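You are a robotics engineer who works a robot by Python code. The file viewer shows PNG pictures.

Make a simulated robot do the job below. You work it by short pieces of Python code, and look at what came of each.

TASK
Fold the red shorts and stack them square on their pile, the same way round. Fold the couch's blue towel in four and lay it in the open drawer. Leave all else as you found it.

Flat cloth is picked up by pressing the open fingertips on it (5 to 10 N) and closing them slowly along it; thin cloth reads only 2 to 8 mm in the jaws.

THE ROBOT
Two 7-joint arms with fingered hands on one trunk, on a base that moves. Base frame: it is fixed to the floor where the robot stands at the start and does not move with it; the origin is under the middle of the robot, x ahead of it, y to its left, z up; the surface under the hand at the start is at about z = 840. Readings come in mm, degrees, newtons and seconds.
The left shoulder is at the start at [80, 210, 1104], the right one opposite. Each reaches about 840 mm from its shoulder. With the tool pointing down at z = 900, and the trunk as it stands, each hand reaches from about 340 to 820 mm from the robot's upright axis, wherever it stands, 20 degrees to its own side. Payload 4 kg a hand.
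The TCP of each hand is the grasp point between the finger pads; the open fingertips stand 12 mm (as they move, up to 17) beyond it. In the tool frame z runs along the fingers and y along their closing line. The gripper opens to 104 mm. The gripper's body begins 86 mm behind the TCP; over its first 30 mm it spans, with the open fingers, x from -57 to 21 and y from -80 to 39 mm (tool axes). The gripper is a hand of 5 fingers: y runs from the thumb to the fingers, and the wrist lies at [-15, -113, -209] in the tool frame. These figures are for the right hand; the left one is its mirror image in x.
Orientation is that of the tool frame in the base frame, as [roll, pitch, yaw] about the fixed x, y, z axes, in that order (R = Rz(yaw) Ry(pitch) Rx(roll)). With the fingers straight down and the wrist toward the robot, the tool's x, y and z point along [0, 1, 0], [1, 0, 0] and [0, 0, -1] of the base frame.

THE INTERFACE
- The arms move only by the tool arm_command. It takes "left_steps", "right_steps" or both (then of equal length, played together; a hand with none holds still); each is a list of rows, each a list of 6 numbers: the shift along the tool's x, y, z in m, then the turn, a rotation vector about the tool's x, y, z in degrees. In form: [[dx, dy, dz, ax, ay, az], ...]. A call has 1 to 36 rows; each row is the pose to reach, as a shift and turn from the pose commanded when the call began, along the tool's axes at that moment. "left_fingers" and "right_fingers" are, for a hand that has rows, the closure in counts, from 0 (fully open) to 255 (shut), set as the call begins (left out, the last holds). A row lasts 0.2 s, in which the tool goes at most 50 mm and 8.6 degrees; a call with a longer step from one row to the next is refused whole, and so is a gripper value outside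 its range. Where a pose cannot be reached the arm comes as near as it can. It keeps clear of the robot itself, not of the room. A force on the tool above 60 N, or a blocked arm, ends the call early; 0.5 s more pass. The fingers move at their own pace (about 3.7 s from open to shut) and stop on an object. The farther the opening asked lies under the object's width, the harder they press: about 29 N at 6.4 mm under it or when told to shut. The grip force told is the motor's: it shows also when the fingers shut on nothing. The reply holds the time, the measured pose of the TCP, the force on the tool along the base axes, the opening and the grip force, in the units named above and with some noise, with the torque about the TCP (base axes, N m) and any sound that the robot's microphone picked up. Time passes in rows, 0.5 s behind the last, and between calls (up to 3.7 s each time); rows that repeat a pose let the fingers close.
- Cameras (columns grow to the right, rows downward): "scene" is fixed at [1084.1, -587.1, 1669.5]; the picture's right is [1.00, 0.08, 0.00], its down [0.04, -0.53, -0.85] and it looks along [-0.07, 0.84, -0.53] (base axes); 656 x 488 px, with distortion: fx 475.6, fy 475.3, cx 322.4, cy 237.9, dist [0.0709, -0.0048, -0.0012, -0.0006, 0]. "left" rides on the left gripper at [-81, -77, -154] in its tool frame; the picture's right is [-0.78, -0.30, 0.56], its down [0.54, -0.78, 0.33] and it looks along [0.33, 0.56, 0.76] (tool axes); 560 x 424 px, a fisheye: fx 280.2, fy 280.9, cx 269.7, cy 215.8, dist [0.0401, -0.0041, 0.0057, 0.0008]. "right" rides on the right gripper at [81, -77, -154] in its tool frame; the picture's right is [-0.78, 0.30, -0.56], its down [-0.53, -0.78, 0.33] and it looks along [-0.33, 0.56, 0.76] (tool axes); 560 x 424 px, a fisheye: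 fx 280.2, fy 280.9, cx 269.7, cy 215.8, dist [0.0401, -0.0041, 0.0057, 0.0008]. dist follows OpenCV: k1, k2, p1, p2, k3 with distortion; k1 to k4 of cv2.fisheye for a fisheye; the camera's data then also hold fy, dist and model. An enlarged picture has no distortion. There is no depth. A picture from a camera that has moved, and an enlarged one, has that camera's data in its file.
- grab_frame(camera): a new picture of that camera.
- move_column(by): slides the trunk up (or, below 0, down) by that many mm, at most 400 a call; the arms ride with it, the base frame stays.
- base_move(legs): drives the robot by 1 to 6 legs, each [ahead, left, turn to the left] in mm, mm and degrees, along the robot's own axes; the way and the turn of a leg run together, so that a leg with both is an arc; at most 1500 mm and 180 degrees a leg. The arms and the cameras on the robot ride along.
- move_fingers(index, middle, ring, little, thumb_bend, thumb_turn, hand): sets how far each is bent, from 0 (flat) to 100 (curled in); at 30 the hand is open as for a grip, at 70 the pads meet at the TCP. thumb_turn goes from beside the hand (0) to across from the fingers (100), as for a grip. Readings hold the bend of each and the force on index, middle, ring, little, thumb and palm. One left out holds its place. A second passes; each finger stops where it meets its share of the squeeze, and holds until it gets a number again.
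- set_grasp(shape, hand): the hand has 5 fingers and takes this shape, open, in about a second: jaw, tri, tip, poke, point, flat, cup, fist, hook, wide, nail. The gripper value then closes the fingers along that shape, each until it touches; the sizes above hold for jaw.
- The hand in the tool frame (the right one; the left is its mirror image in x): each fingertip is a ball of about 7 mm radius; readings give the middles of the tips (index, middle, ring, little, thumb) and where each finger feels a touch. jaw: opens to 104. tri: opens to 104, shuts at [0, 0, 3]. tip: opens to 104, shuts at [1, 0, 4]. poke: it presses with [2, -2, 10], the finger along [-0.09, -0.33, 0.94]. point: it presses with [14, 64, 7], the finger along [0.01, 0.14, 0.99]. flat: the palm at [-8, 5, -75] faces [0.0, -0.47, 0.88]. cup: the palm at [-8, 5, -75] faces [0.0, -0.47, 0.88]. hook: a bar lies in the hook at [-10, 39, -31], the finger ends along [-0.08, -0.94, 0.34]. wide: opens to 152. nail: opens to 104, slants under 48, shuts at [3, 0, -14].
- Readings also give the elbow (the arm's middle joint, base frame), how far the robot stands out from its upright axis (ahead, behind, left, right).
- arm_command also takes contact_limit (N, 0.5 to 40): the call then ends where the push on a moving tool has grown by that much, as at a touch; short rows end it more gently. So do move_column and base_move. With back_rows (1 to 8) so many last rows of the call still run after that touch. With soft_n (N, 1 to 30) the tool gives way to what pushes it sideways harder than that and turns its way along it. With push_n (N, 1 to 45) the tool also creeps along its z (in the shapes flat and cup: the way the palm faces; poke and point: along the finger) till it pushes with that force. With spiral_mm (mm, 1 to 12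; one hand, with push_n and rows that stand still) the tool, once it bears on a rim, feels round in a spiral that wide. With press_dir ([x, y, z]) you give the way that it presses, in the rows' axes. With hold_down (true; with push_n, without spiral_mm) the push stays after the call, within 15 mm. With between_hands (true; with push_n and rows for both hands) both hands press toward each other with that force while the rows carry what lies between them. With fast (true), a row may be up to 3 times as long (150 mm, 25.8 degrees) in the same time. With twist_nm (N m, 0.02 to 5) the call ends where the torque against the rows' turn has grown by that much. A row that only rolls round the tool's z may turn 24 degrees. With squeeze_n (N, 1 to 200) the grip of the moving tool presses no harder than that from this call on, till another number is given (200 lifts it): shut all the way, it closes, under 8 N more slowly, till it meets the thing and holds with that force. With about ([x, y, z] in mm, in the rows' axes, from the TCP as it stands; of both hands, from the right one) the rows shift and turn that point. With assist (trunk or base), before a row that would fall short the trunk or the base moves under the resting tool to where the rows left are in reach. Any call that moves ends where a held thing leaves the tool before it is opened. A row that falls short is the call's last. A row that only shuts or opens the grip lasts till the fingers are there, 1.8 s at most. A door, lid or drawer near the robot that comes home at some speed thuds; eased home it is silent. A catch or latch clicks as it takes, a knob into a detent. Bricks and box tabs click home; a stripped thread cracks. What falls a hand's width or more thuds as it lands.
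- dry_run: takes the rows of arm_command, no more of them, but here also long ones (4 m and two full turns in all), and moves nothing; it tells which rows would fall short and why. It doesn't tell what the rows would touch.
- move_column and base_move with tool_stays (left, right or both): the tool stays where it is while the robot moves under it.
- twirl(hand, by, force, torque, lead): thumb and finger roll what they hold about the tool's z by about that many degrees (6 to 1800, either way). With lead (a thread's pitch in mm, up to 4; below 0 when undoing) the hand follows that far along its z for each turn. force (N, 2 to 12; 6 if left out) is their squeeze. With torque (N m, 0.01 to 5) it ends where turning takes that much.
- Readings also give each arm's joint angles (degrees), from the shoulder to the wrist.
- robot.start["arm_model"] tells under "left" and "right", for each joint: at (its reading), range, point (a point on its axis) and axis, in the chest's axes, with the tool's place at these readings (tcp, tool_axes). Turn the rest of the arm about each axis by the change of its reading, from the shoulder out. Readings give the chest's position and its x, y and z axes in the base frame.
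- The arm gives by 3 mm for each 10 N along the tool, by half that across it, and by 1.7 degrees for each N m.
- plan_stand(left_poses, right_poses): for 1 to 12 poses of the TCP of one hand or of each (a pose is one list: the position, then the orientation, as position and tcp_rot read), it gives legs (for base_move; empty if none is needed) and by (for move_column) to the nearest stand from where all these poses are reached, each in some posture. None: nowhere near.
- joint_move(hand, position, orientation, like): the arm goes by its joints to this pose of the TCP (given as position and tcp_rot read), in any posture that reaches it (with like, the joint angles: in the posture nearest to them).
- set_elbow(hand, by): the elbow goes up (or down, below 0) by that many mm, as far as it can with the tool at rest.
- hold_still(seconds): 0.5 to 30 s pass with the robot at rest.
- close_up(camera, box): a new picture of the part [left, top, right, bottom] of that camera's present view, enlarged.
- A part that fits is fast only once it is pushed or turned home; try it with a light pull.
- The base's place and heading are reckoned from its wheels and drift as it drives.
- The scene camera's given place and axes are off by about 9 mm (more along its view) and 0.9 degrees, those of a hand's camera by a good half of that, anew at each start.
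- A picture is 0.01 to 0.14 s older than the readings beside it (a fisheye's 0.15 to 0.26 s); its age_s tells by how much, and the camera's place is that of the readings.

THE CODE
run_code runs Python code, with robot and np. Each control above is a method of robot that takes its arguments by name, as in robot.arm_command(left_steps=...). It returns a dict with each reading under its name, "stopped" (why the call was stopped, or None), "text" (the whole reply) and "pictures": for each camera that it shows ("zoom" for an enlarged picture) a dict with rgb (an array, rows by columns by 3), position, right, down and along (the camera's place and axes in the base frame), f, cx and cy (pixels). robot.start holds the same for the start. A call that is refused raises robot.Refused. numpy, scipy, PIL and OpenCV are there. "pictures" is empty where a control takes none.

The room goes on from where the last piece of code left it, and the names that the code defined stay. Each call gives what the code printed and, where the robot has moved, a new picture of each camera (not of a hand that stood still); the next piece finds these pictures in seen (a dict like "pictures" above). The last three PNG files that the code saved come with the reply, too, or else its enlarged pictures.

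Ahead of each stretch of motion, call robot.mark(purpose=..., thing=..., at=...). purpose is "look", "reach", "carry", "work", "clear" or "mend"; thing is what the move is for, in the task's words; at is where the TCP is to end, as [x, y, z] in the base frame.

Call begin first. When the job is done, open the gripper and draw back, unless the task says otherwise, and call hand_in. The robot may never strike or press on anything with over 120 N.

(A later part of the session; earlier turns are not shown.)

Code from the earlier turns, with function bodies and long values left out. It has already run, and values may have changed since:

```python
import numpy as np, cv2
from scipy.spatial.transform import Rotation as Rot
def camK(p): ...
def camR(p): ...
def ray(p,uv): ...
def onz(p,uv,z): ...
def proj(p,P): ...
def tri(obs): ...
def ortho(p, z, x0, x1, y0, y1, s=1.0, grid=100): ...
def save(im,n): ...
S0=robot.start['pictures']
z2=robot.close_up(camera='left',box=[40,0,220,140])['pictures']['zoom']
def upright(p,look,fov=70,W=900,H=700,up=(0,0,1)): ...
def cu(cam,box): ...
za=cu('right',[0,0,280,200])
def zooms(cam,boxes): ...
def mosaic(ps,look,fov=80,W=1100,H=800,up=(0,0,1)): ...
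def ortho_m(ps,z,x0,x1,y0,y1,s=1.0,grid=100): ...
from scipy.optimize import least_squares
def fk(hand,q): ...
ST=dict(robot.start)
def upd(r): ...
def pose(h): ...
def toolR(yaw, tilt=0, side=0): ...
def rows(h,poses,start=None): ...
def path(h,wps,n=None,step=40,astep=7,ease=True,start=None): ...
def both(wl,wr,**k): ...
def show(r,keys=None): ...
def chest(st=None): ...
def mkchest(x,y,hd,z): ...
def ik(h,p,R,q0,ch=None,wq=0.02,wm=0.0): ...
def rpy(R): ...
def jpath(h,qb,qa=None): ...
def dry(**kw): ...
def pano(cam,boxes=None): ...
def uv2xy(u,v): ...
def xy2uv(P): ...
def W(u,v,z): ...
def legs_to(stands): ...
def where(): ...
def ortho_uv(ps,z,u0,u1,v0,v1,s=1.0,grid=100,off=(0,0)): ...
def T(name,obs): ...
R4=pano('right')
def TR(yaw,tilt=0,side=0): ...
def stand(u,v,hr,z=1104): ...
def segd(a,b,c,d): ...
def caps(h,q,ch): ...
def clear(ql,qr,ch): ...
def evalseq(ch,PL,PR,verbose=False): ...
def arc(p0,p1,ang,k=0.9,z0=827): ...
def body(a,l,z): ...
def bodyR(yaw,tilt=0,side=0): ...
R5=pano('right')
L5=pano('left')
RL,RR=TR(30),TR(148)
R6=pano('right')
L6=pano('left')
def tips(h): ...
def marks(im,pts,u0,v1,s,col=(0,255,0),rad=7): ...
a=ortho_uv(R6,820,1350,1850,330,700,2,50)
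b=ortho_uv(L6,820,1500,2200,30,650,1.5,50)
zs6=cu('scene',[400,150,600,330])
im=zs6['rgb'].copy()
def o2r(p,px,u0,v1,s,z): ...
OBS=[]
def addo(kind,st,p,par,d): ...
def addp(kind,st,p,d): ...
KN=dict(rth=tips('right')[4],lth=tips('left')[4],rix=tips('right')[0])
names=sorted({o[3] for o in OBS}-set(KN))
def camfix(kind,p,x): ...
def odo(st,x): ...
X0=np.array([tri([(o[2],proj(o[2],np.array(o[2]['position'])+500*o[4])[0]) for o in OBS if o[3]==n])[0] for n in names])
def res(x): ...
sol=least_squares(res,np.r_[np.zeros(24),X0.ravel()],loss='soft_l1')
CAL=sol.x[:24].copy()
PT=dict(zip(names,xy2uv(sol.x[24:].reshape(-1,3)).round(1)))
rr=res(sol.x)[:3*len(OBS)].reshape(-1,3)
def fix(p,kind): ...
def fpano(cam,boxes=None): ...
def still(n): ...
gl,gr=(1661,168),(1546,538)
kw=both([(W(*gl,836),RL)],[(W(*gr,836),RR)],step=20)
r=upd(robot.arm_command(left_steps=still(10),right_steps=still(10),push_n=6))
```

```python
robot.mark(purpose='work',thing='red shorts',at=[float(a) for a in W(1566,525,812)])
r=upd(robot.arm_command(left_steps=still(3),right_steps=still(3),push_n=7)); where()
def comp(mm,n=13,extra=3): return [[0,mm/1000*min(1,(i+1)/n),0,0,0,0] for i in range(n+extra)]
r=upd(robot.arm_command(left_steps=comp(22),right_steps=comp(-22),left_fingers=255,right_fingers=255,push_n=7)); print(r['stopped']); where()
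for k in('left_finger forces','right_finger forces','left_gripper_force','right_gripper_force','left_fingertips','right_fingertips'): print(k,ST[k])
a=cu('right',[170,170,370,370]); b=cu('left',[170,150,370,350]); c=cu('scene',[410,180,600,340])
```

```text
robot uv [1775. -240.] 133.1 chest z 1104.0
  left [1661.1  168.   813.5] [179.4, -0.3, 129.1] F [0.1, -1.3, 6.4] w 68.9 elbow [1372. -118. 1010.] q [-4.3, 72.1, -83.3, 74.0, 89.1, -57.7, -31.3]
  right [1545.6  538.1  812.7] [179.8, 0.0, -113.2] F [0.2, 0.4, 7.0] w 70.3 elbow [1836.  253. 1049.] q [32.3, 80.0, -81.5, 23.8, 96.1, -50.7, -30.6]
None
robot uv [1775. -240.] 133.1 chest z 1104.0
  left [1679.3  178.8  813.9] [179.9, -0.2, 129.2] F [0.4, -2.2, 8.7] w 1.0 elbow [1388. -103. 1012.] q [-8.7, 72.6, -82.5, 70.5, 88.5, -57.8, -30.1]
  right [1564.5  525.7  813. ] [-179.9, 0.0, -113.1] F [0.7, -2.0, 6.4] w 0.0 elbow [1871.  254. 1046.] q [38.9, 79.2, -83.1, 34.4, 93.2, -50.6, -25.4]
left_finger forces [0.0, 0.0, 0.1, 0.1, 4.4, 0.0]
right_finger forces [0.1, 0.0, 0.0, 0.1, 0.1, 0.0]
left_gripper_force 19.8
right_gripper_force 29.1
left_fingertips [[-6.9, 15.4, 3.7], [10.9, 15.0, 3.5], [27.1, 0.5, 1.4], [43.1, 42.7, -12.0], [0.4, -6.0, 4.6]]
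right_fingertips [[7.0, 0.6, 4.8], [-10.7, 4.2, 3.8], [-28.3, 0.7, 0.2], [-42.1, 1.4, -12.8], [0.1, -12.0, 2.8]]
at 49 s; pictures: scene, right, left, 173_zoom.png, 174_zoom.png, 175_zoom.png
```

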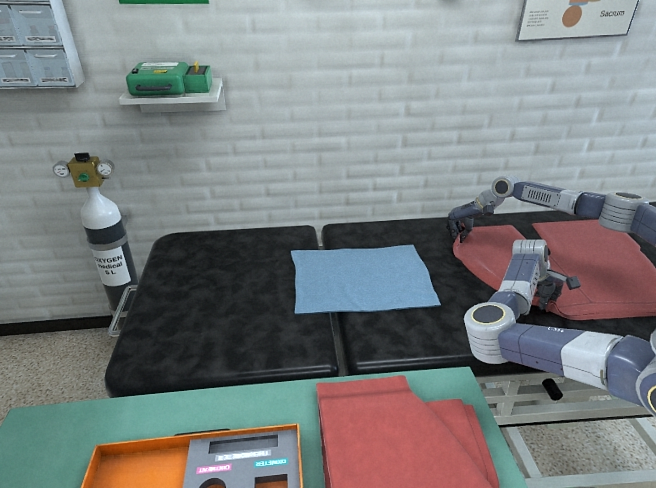

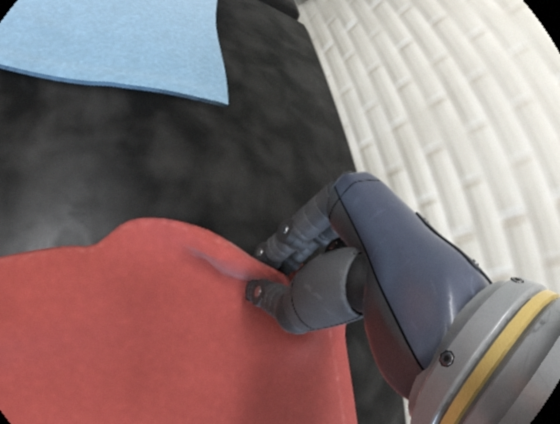

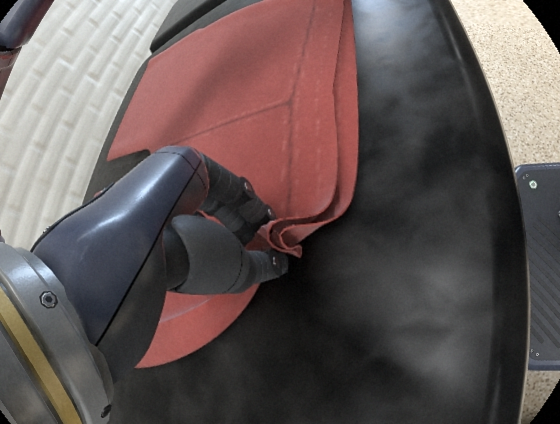

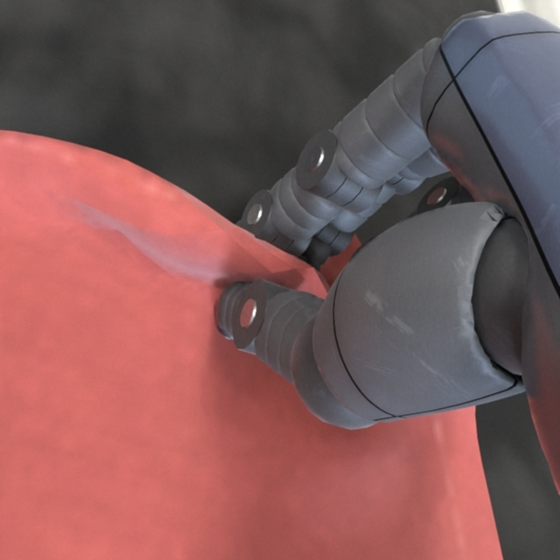

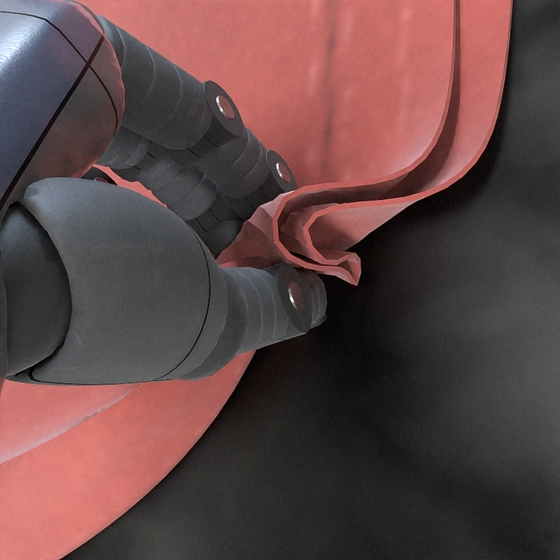

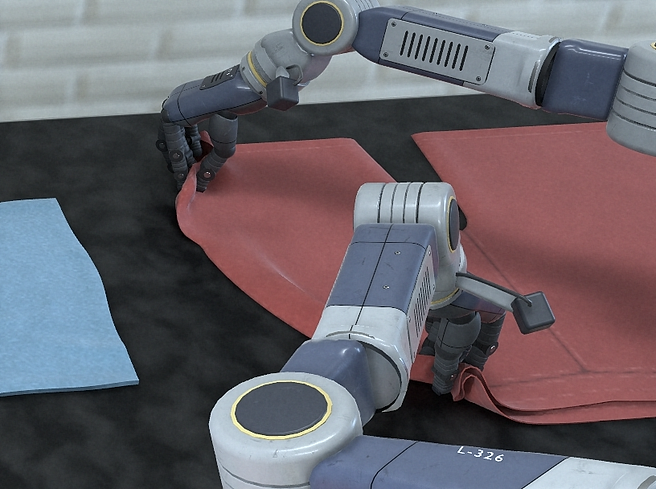

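```python
def foldpt(uc,rad,v,ang,k=0.94,z0=813,du=0):
    a=np.radians(ang); kk=1-(1-k)*min(1,np.sin(a)*2)
    return W(uc+du-kk*rad*np.cos(a),v,z0+kk*rad*np.sin(a))
angs=(15,30,45)
wl=[(foldpt(1828,143,179,a,du=-6),RL) for a in angs]
wr=[(foldpt(1828,259,526,a,du=-4),TR(148-10*a/45,25*a/45)) for a in angs]
kw=both(wl,wr,step=22); d=dry(**kw); print(len(kw['left_steps']),d)
if d.startswith('every'):
    robot.mark(purpose='work',thing='red shorts',at=[float(a) for a in wr[-1][0]])
    r=upd(robot.arm_command(**kw)); print(r['stopped']); where()
    for k in('left_gripper_force','right_gripper_force','left_fingertips','right_fingertips'): print(k,ST[k])
    c=cu('scene',[410,130,656,340])
```

```text
12 every row is in reach
None
robot uv [1775. -240.] 133.1 chest z 1105.1
  left [1728.1  178.2  903.7] [-180.0, 0.0, 128.7] F [0.2, 1.9, -1.8] w 0.0 elbow [1409.  -74. 1063.] q [-15.0, 82.8, -78.0, 72.0, 91.1, -63.8, -19.9]
  right [1652.4  526.7  980.7] [154.9, -0.1, -122.8] F [0.1, -0.5, -0.6] w 0.0 elbow [2030.  213. 1070.] q [71.2, 84.1, -78.2, 74.9, 85.1, -37.6, -4.5]
left_gripper_force 29.2
right_gripper_force 29.1
left_fingertips [[-9.7, 12.6, 4.6], [11.4, 13.7, 3.9], [27.4, 6.8, 0.1], [42.8, 40.7, -11.6], [-0.3, -1.3, 3.5]]
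right_fingertips [[7.0, 0.6, 4.8], [-8.7, 4.2, 5.9], [-28.3, 0.7, 0.2], [-42.1, 1.4, -12.8], [0.1, -12.0, 2.8]]
at 53 s; pictures: scene, right, left, 179_zoom.png
```

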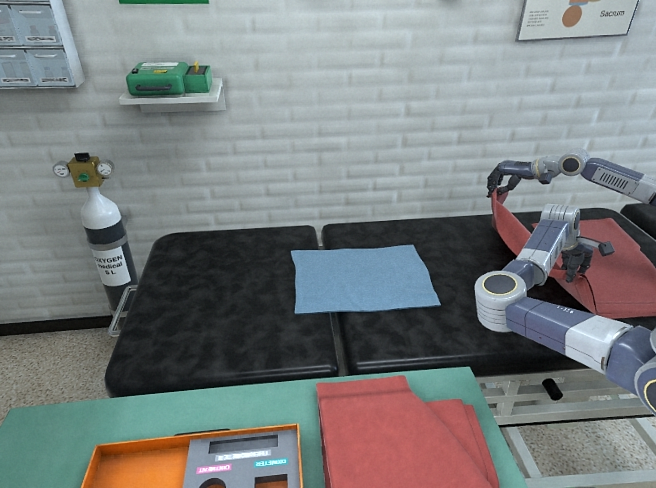

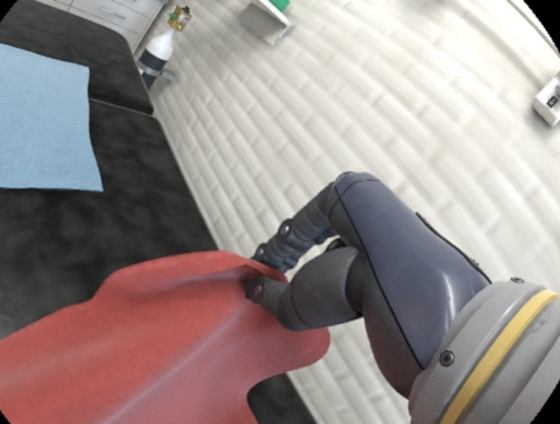

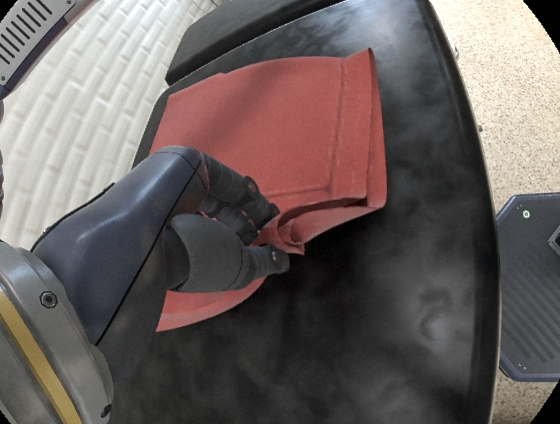

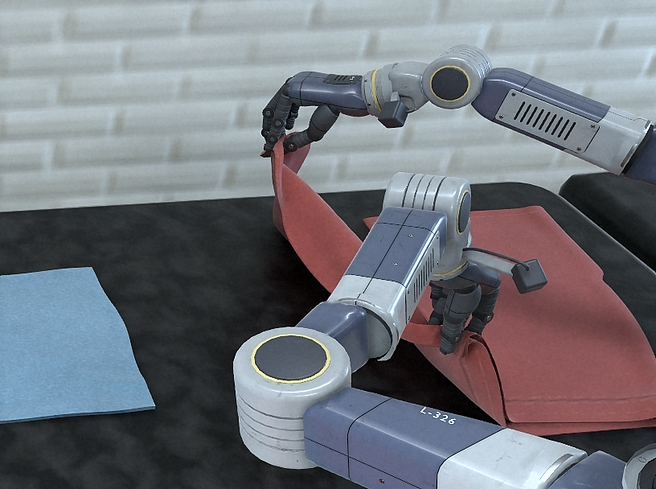

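```python
angs=(70,95,120,145,165)
wl=[(foldpt(1828,143,179,a,du=-6),TR(30)) for a in angs]
wr=[(foldpt(1828,259,526,a,du=-4),TR(138-8*(a-45)/120,25)) for a in angs]
kw=both(wl,wr,step=30); print(len(kw['left_steps']),dry(**kw))
for u,v,hr in ((1775,-240,133),(1850,-240,118),(1880,-240,112),(1900,-240,108)):
    print(u,hr,evalseq(stand(u,v,hr),[pose('left')]+wl,[pose('right')]+wr))
```

```text
21 every row is in reach
1775 133 [0, np.float64(43.3), -18]
1850 118 [0, np.float64(52.4), 82]
1880 112 [0, np.float64(37.7), 123]
1900 108 [0.1, np.float64(23.5), 143]
at 53 s; pictures: scene
```

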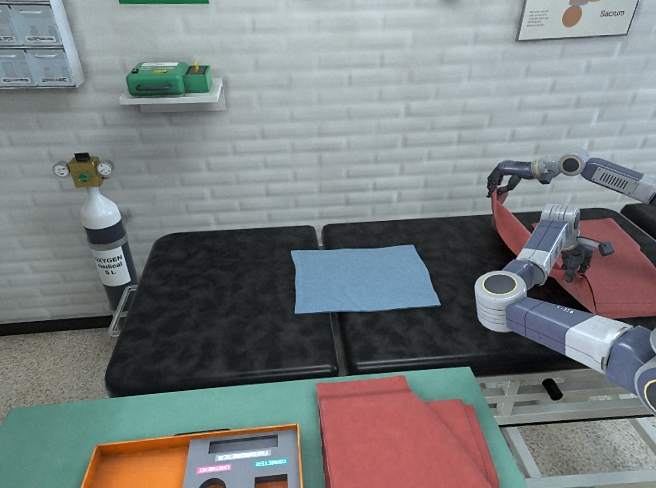

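```python
L=legs_to([(1880,-245,112)]); print(L)
robot.mark(purpose='work',thing='red shorts',at=[float(a) for a in ST['right_position']])
r=upd(robot.base_move(legs=L,tool_stays='both')); print(r['stopped']); where()
for k in('left_gripper_force','right_gripper_force'): print(k,ST[k])
L7=fpano('left',[[100,0,400,230],[200,100,450,330]])
save(ortho_uv(L7,803,1600,2250,30,700,1.5,50),'a.png')
```

```text
[[-60.668044553783744, -86.36370997624888, -21.099999999999994]]
None
robot uv [1878. -246.] 112.4 chest z 1103.6
  left [1725.2  178.2  903.1] [-180.0, 0.3, 128.4] F [0.6, 1.5, -1.3] w 0.0 elbow [1416.  -77. 1041.] q [27.6, 78.7, -76.8, 92.7, 92.0, -68.7, -21.1]
  right [1649.6  526.8  980.9] [154.7, 0.2, -122.8] F [0.3, 0.3, -0.2] w 0.0 elbow [2026.  207. 1089.] q [15.4, 88.0, -77.6, 38.5, 84.9, -33.8, -7.0]
left_gripper_force 29.1
right_gripper_force 29.3
at 57 s; pictures: scene, a.png
```

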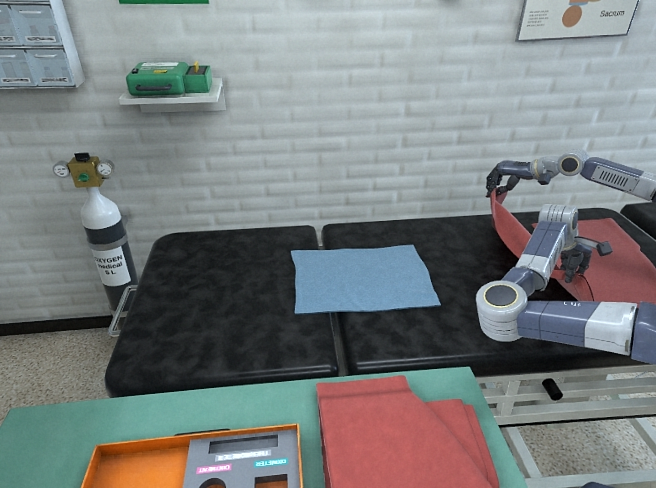

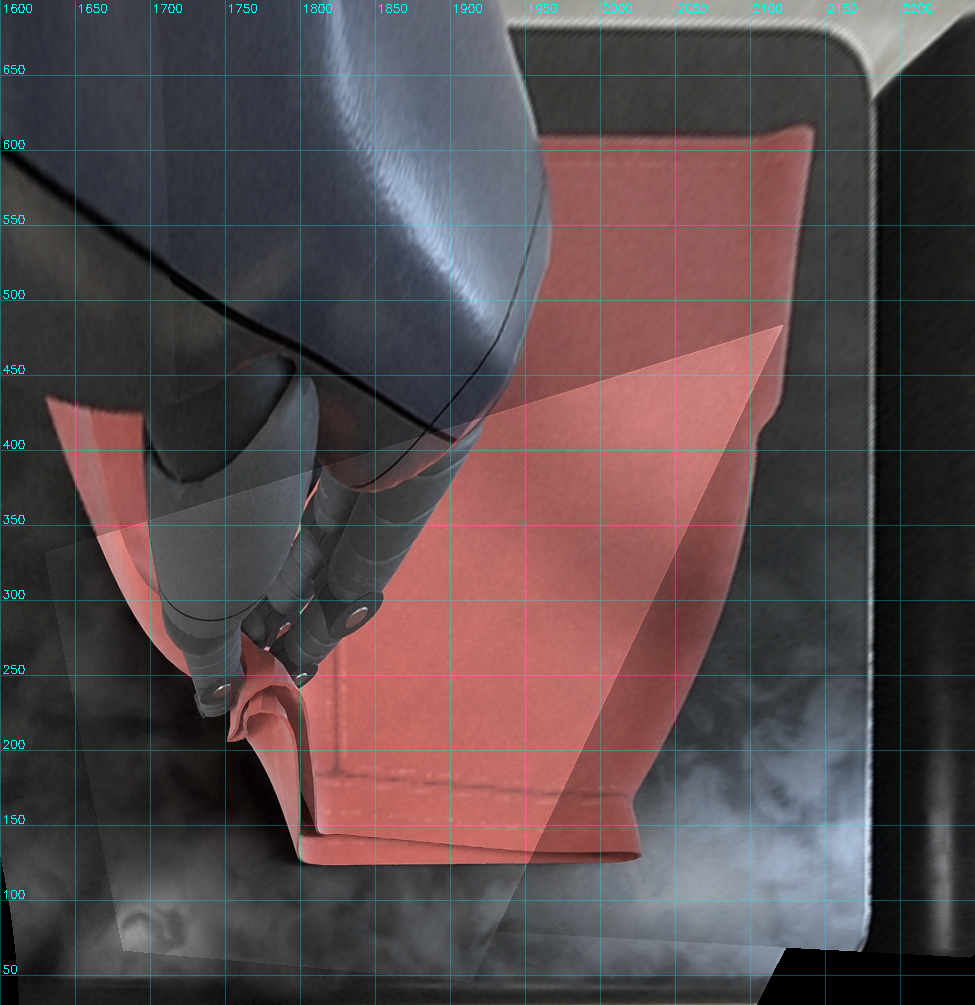

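```python
angs=(70,95,120,145,163)
wl=[(foldpt(1825,143,179,a,du=-4),TR(30)) for a in angs]
wr=[(foldpt(1825,259,526,a,du=-2),TR(138+2*(a-45)/120,25)) for a in angs]
kw=both(wl,wr,step=28); d=dry(**kw); print(len(kw['left_steps']),d)
if d.startswith('every'):
    robot.mark(purpose='work',thing='red shorts',at=[float(a) for a in wr[-1][0]])
    r=upd(robot.arm_command(**kw)); print(r['stopped']); where()
    for k in('left_gripper_force','right_gripper_force','left_fingertips','right_fingertips'): print(k,ST[k])
    c=cu('scene',[480,160,656,340]); a=cu('right',[100,130,400,424]); b=cu('left',[130,80,430,380])
```

```text
22 every row is in reach
None
robot uv [1878. -246.] 112.4 chest z 1103.6
  left [1953.4  179.9  853. ] [-180.0, 0.3, 128.8] F [1.8, 1.2, 0.7] w 0.0 elbow [1564.   31. 1047.] q [-8.5, 79.4, -85.7, 80.3, 74.7, -55.5, 7.1]
  right [2062.8  526.1  885.8] [154.8, -0.4, -121.2] F [-0.2, -1.0, -0.3] w 0.0 elbow [2229.  113.  990.] q [60.7, 69.6, -59.1, 45.0, 107.0, -59.3, -63.9]
left_gripper_force 28.8
right_gripper_force 28.9
left_fingertips [[-9.7, 12.6, 4.6], [11.4, 13.7, 3.9], [28.2, 8.7, 1.0], [42.8, 40.7, -11.6], [-0.3, -1.3, 3.5]]
right_fingertips [[6.8, 2.2, 3.9], [-10.1, 3.0, 5.4], [-28.3, 0.7, 0.2], [-42.1, 1.4, -12.8], [0.1, -12.0, 2.8]]
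at 62 s; pictures: scene, right, left, 190_zoom.png, 191_zoom.png, 192_zoom.png
```

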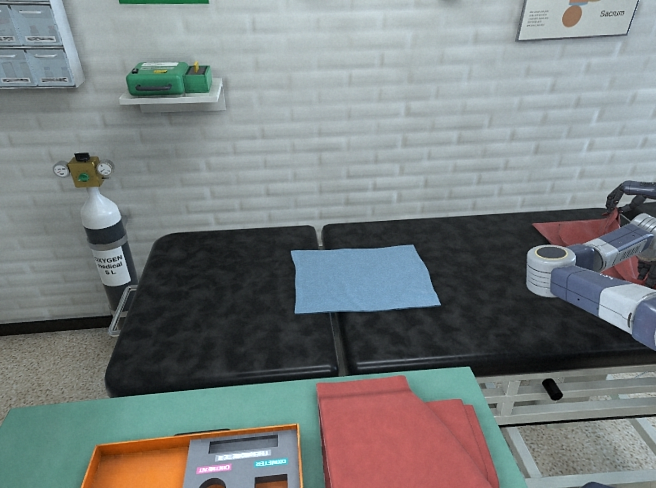

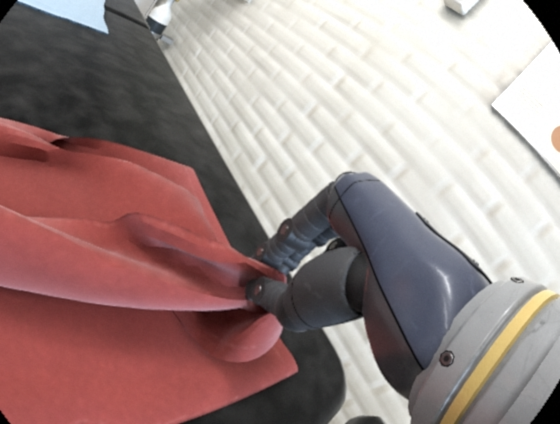

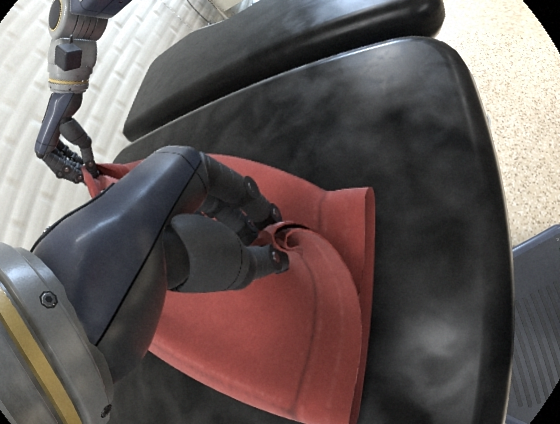

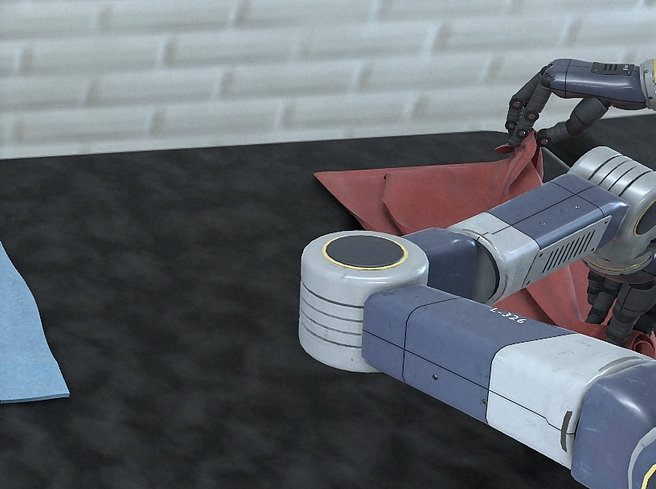

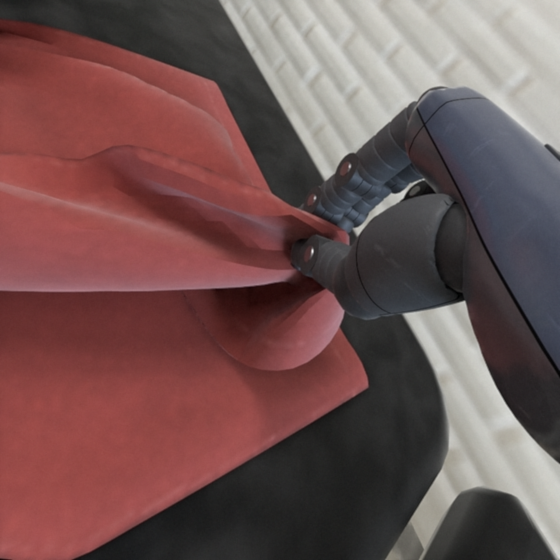

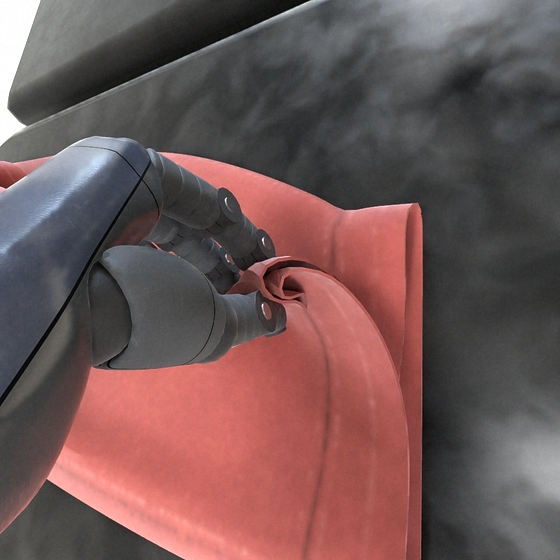

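```python
R8=fpano('right'); L8=fpano('left')
a=ortho_uv(R8,806,1700,2250,50,700,1.4,50); b=ortho_uv(L8,806,1700,2250,50,700,1.4,50)
save(np.hstack([a,b]),'a.png')
m=mosaic(R8,W(1950,400,830)-R8[0]['position'],110); save(m['rgb'],'b.png')
m=mosaic(L8,W(2000,400,850)-L8[0]['position'],100); save(m['rgb'],'c.png')
```

```text
at 62 s; pictures: a.png, b.png, c.png
```

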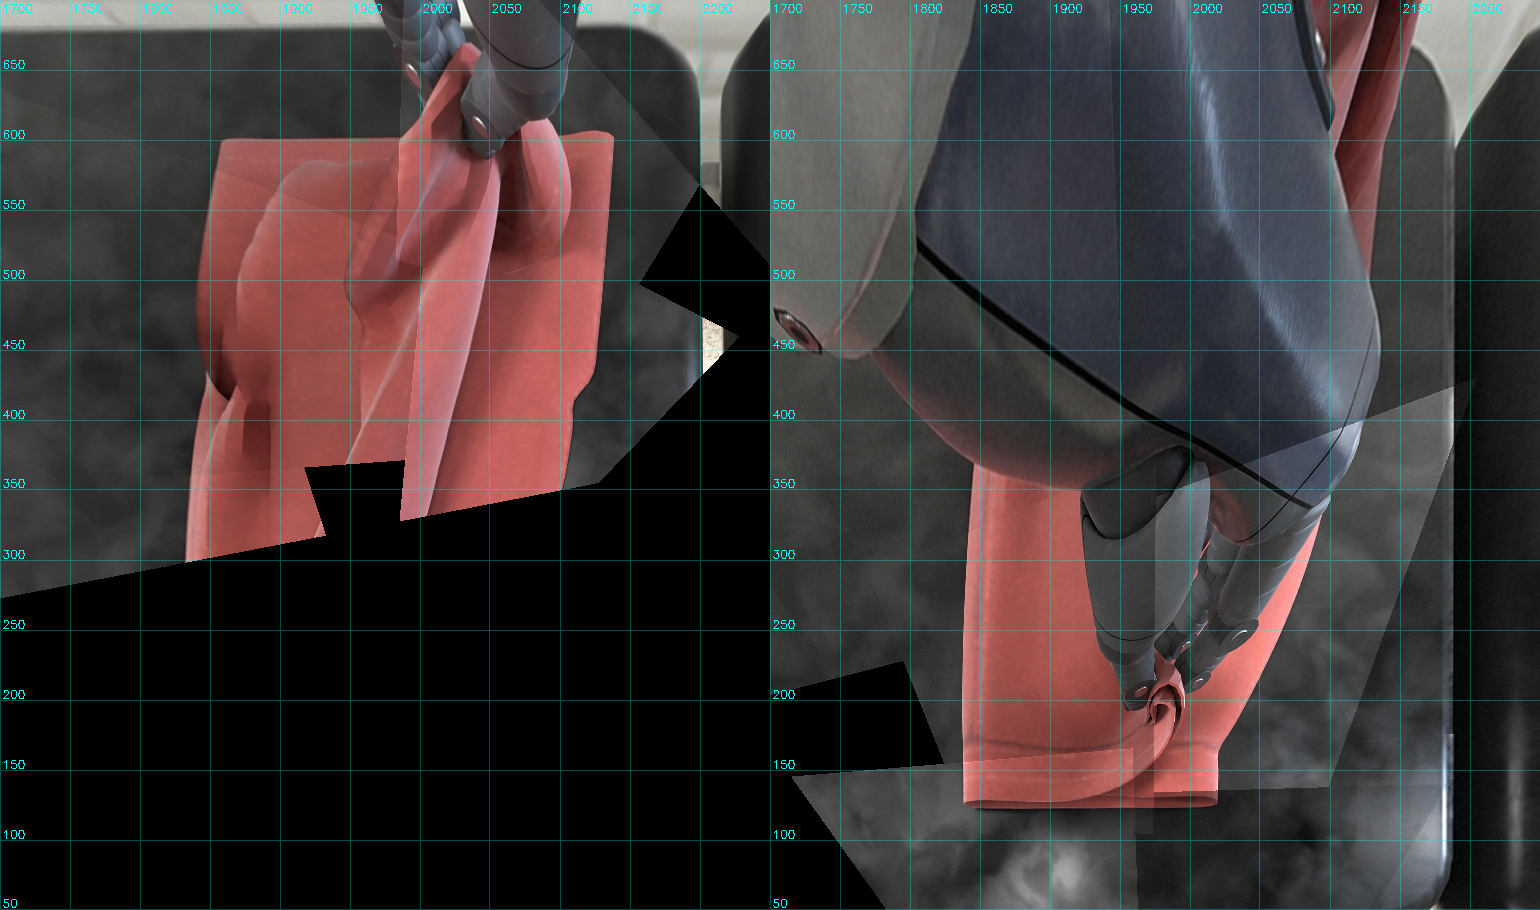

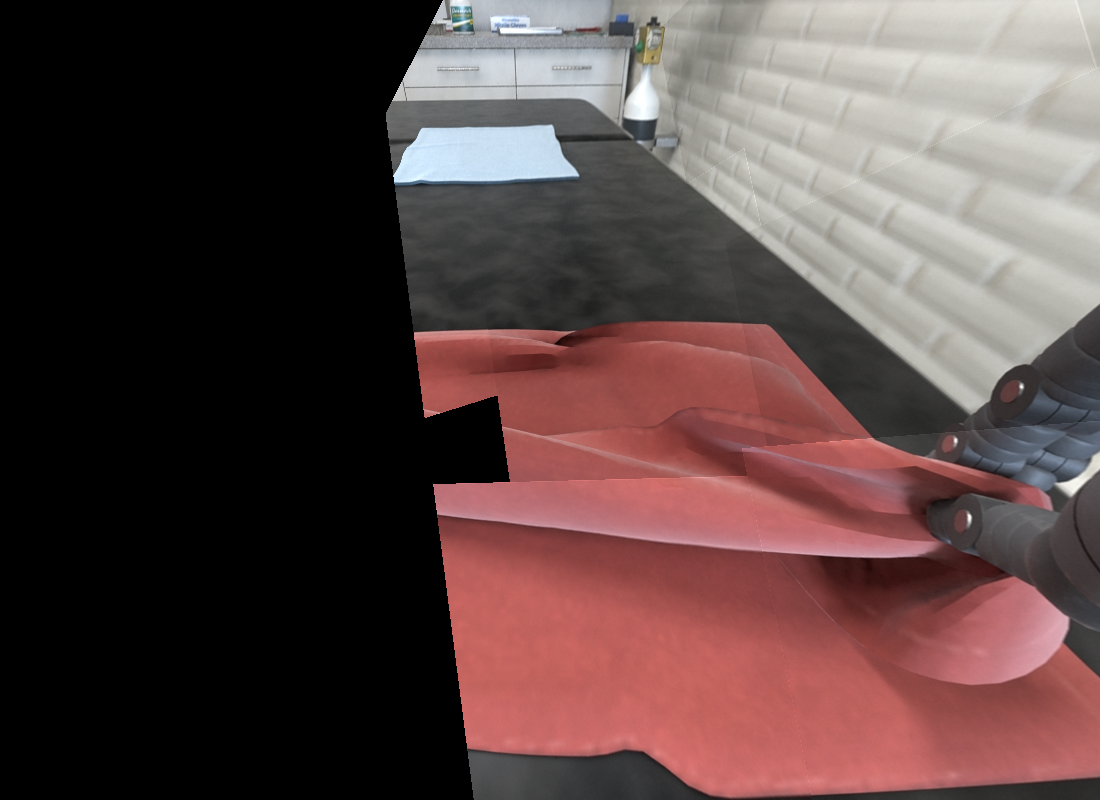

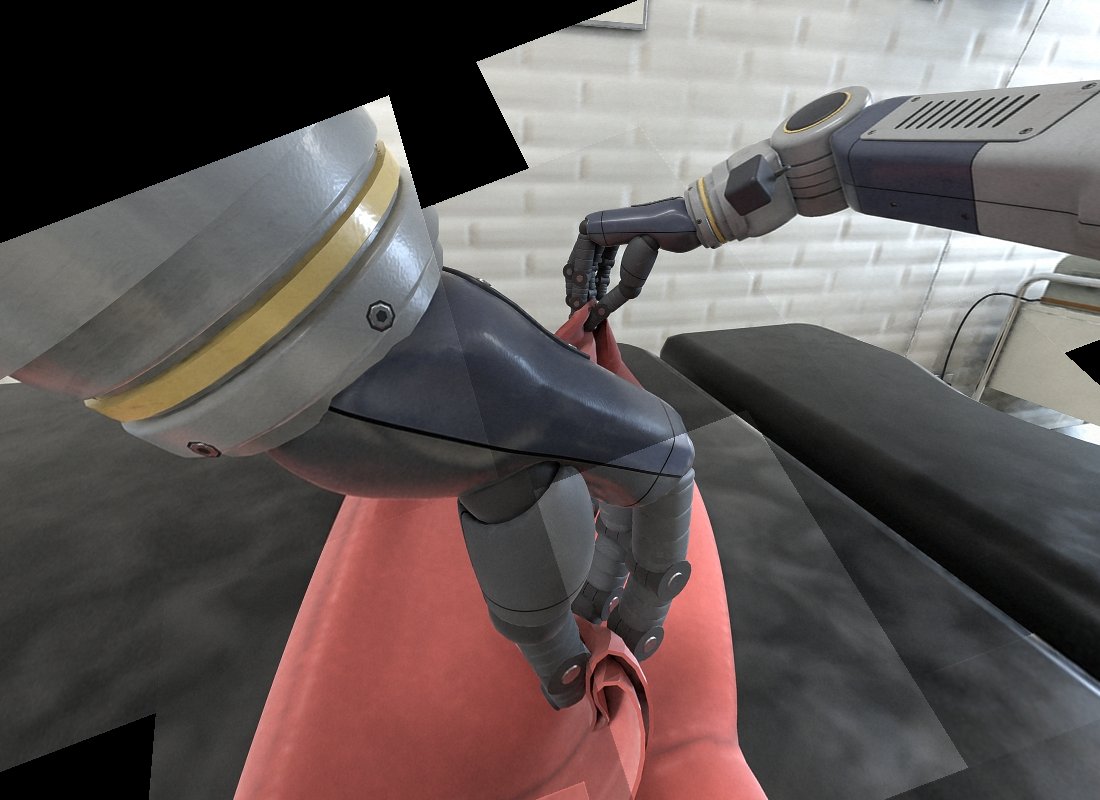

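```python
robot.mark(purpose='work',thing='red shorts',at=[float(a) for a in W(2092,535,829)])
kw=both([(W(1960,181,825),TR(28))],[(W(2092,535,829),TR(148,25))],step=15); d=dry(**kw); print(d)
r=upd(robot.arm_command(**kw)); print(r['stopped']); where()
def seq(h,lst): return rows(h,lst)
RLn,RRn=TR(28),TR(148,25)
pl=[(W(1960+a,181-0.15*a,825+b),RLn) for a,b in ((0,0),(2,0),(8,0),(18,0),(30,0),(44,0),(58,0),(72,2),(86,8),(96,25),(100,50),(100,75),(100,90))]
pr=[(W(2092+a,535+0.15*a,829+b),RRn) for a,b in ((0,0),(1,0),(5,0),(12,0),(21,0),(31,0),(42,1),(52,4),(60,12),(65,30),(66,55),(66,80),(66,95))]
kw=dict(left_steps=seq('left',pl),right_steps=seq('right',pr)); d=dry(**kw); print(d)
if d.startswith('every'):
    robot.mark(purpose='clear',thing='red shorts',at=[float(a) for a in pr[-1][0]])
    r=upd(robot.arm_command(left_fingers=150,right_fingers=150,**kw)); print(r['stopped']); where()
    R9=fpano('right'); L9=fpano('left')
    a=ortho_uv(R9,806,1700,2250,50,700,1.4,50); b=ortho_uv(L9,806,1700,2250,50,700,1.4,50)
    save(np.hstack([a,b]),'a.png')
```

```text
every row is in reach
None
robot uv [1878. -246.] 112.4 chest z 1103.6
  left [1960.8  182.2  825.9] [180.0, -0.3, 127.2] F [2.5, 4.7, 1.4] w 0.0 elbow [1573.   29. 1032.] q [-10.1, 76.4, -87.0, 77.6, 73.0, -52.9, 4.3]
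  right [2092.1  534.8  829. ] [155.3, 0.0, -112.7] F [-1.9, -4.2, 2.9] w 0.0 elbow [2181.  158. 1012.] q [47.9, 74.6, -51.5, 9.0, 113.2, -73.9, -92.7]
right hand would fall short: row 5, 6, 7, 8, 9, 10, 11, 12, 13 (row 5: joint 4 at its end (1 is at the shoulder); short by 10.0 mm and 0.0 degrees; no clear posture reaches the last pose from here; it does with the base 0.0 mm ahead and -100.0 to the left; it does with the tool turned by [25.0, -11.0, -13.0] degrees about the base axes; with assist the robot looks for a place from which the rows are in reach)
at 64 s; pictures: scene, right, left
```

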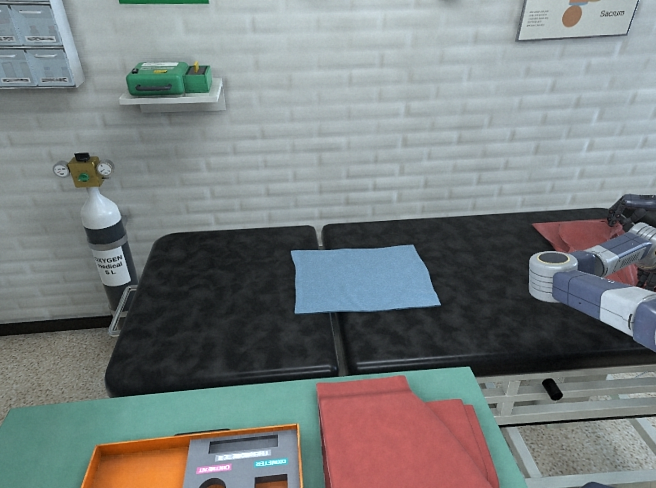

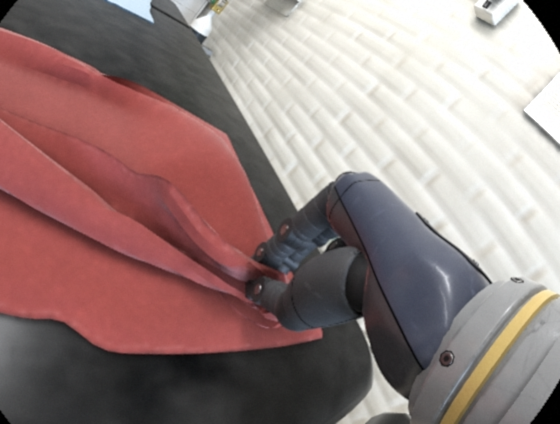

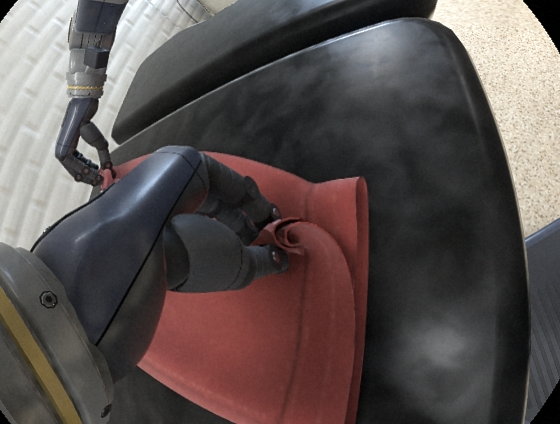

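```python
prm=((0,0),(1,0),(5,0),(12,0),(21,0),(31,0),(42,1),(52,4),(60,12),(65,30),(66,55),(66,80),(66,95))
pr=[(W(2092+a,534-0.1*a-0.3*b,829+b),TR(148-22*a/66,25)) for a,b in prm]
kw=dict(left_steps=seq('left',pl),right_steps=seq('right',pr)); d=dry(**kw); print(d)
if d.startswith('every'):
    robot.mark(purpose='clear',thing='red shorts',at=[float(a) for a in pr[-1][0]])
    r=upd(robot.arm_command(left_fingers=150,right_fingers=150,**kw)); print(r['stopped']); where()
    R9=fpano('right'); L9=fpano('left')
    a=ortho_uv(R9,806,1700,2250,50,700,1.4,50); b=ortho_uv(L9,806,1700,2250,50,700,1.4,50)
    save(np.hstack([a,b]),'a.png')
```

```text
every row is in reach
None
robot uv [1878. -246.] 112.4 chest z 1103.6
  left [2059.8  165.5  914.3] [-179.9, -0.2, 127.3] F [-0.8, -0.1, -1.4] w 43.0 elbow [1663.   48. 1084.] q [-27.7, 86.9, -80.6, 67.2, 76.0, -61.0, 11.9]
  right [2158.8  498.2  923.8] [154.9, 0.1, -135.2] F [-1.1, 0.3, -0.1] w 43.8 elbow [2275.   58.  989.] q [75.6, 69.5, -59.5, 58.8, 99.1, -56.3, -49.2]
at 68 s; pictures: scene, right, left, a.png
```

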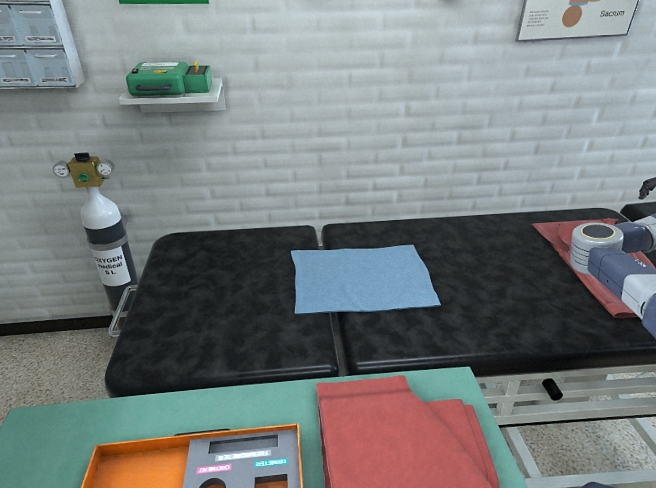

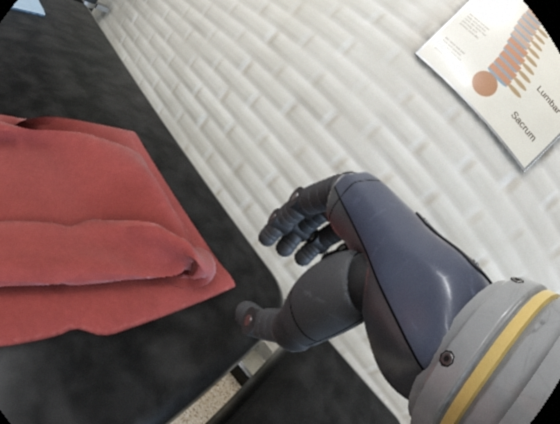

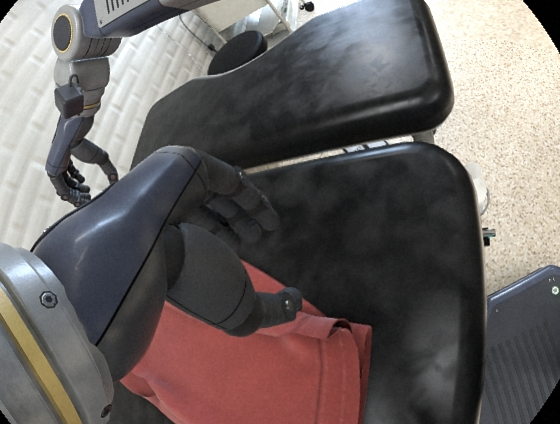

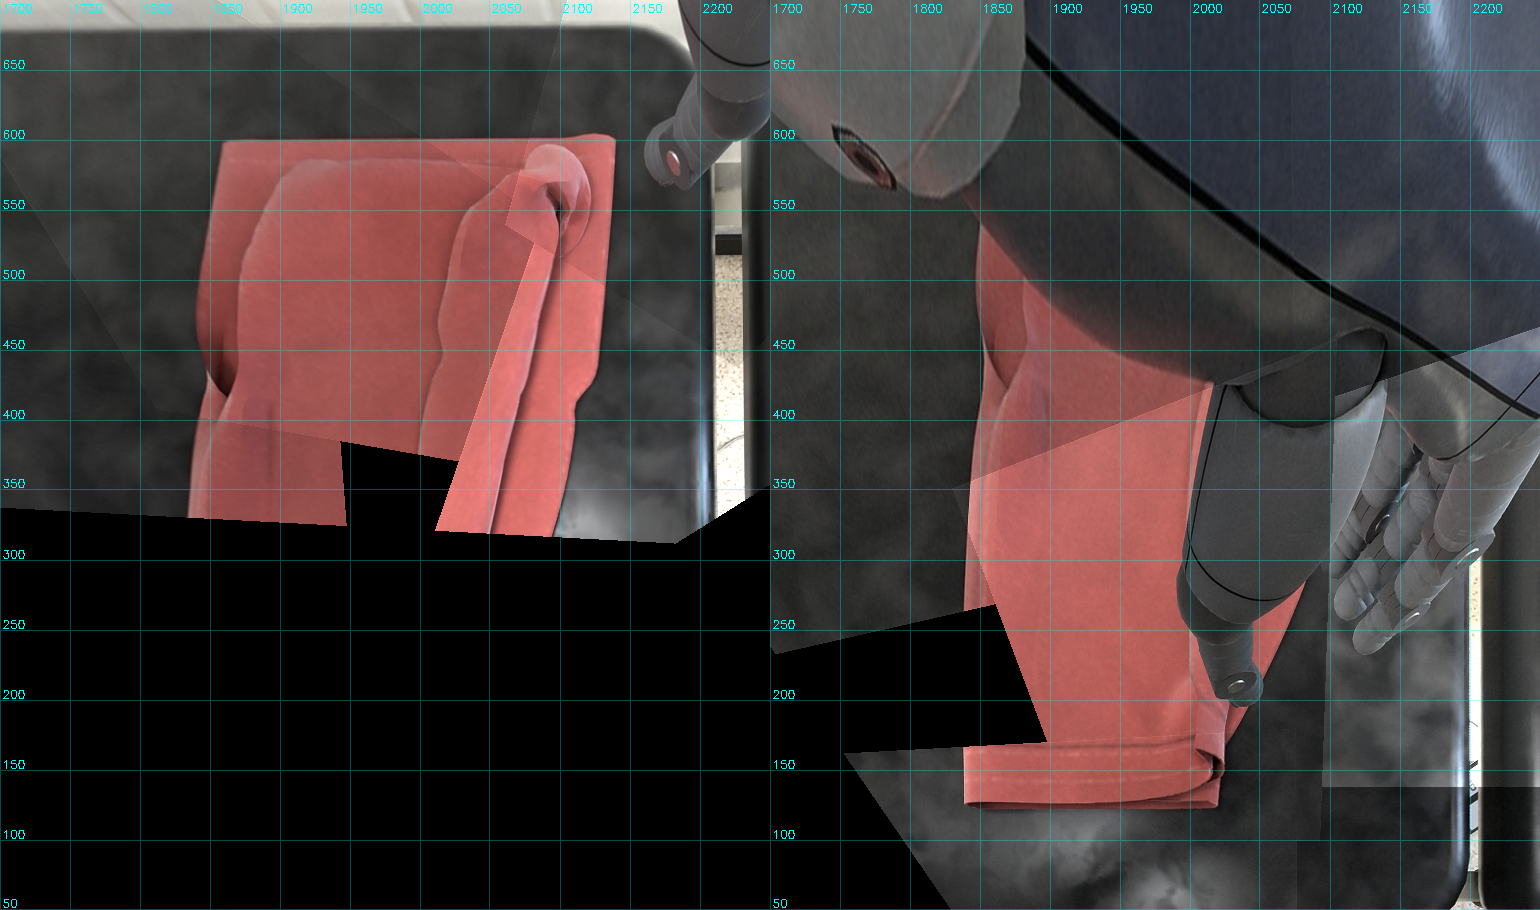

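```python
a=cu('right',[130,190,260,320]); b=cu('right',[0,80,190,270]); c=cu('scene',[520,200,640,290])
```

```text
at 68 s; pictures: 241_zoom.png, 242_zoom.png, 243_zoom.png
```

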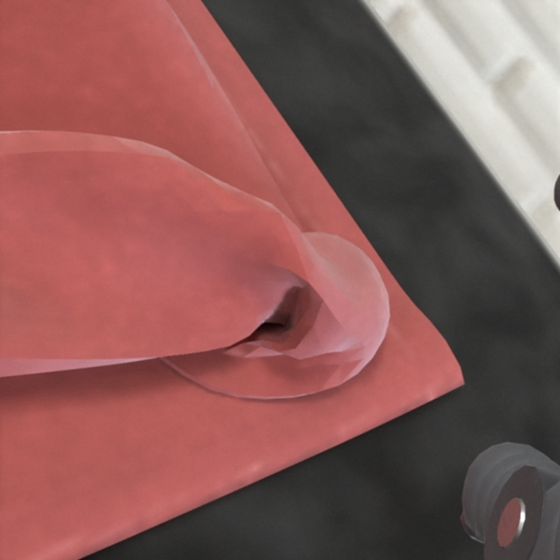

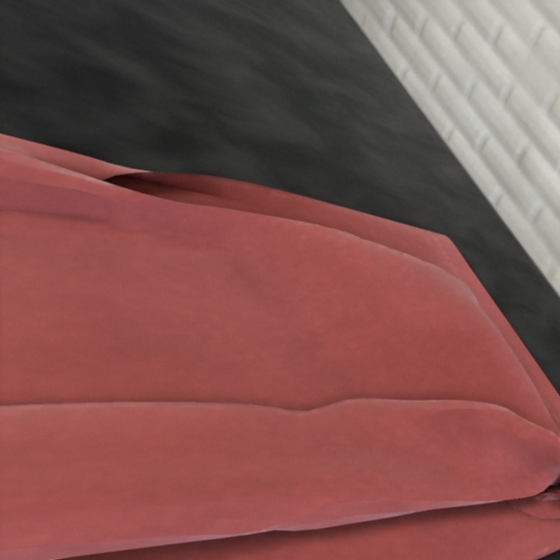

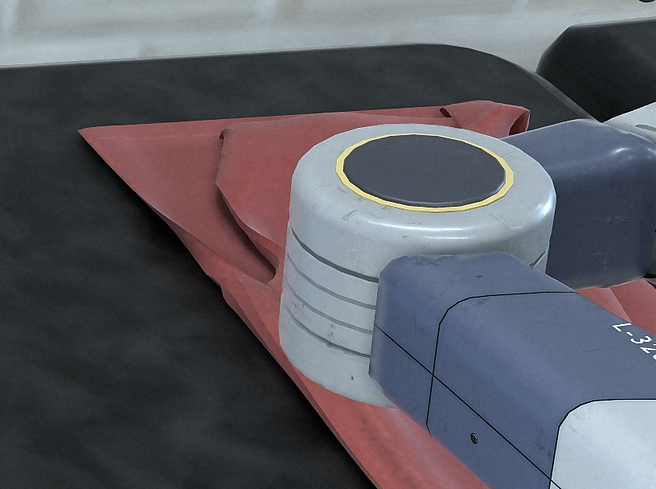

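```python
Rk=TR(95,0)
wl=[(W(1930,135,950),TR(40)),(W(1790,110,950),TR(55))]
wr=[(W(2050,470,900),TR(108,10)),(W(1972,452,860),Rk),(W(1962,450,823),Rk)]
kw=both(wl,wr,step=30); d=dry(**kw); print(len(kw['left_steps']),d)
sw=[(W(1962+a,450,822.5+b),Rk) for a,b in [(8,0)]+[(20+13*i,0) for i in range(12)]+[(174,5),(180,20),(182,45),(178,70),(170,88)]]
print(dry(right_steps=kw['right_steps'][::3]+rows('right',sw)))
if d.startswith('every'):
    robot.mark(purpose='mend',thing='red shorts',at=[float(a) for a in wr[-1][0]])
    r=upd(robot.arm_command(right_fingers=0,**kw)); print(r['stopped']); where()
    R10=fpano('right',[[0,130,300,424],[130,100,430,400]]); L10=fpano('left',[[100,0,400,230],[250,0,560,300]])
    a=ortho_uv(R10,810,1700,2250,50,700,1.4,50); marks(a,xy2uv(tips('right')),1700,700,1.4); b=ortho_uv(L10,810,1700,2250,50,700,1.4,50)
    save(np.hstack([a,b]),'a.png')
```

```text
12 every row is in reach
every row is in reach
None
robot uv [1878. -246.] 112.4 chest z 1103.5
  left [1789.3  110.8  949.6] [179.9, 0.3, 153.5] F [2.6, -0.5, -1.3] w 43.0 elbow [1427.  -53. 1092.] q [22.9, 88.6, -75.8, 115.5, 73.6, -72.7, 36.2]
  right [1962.2  450.2  822.4] [179.8, 0.4, -165.8] F [-0.9, 0.2, -0.1] w 96.9 elbow [2214.  139. 1020.] q [54.7, 74.1, -85.4, 79.1, 47.2, -63.9, 46.3]
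at 73 s; pictures: scene, right, left, a.png
```

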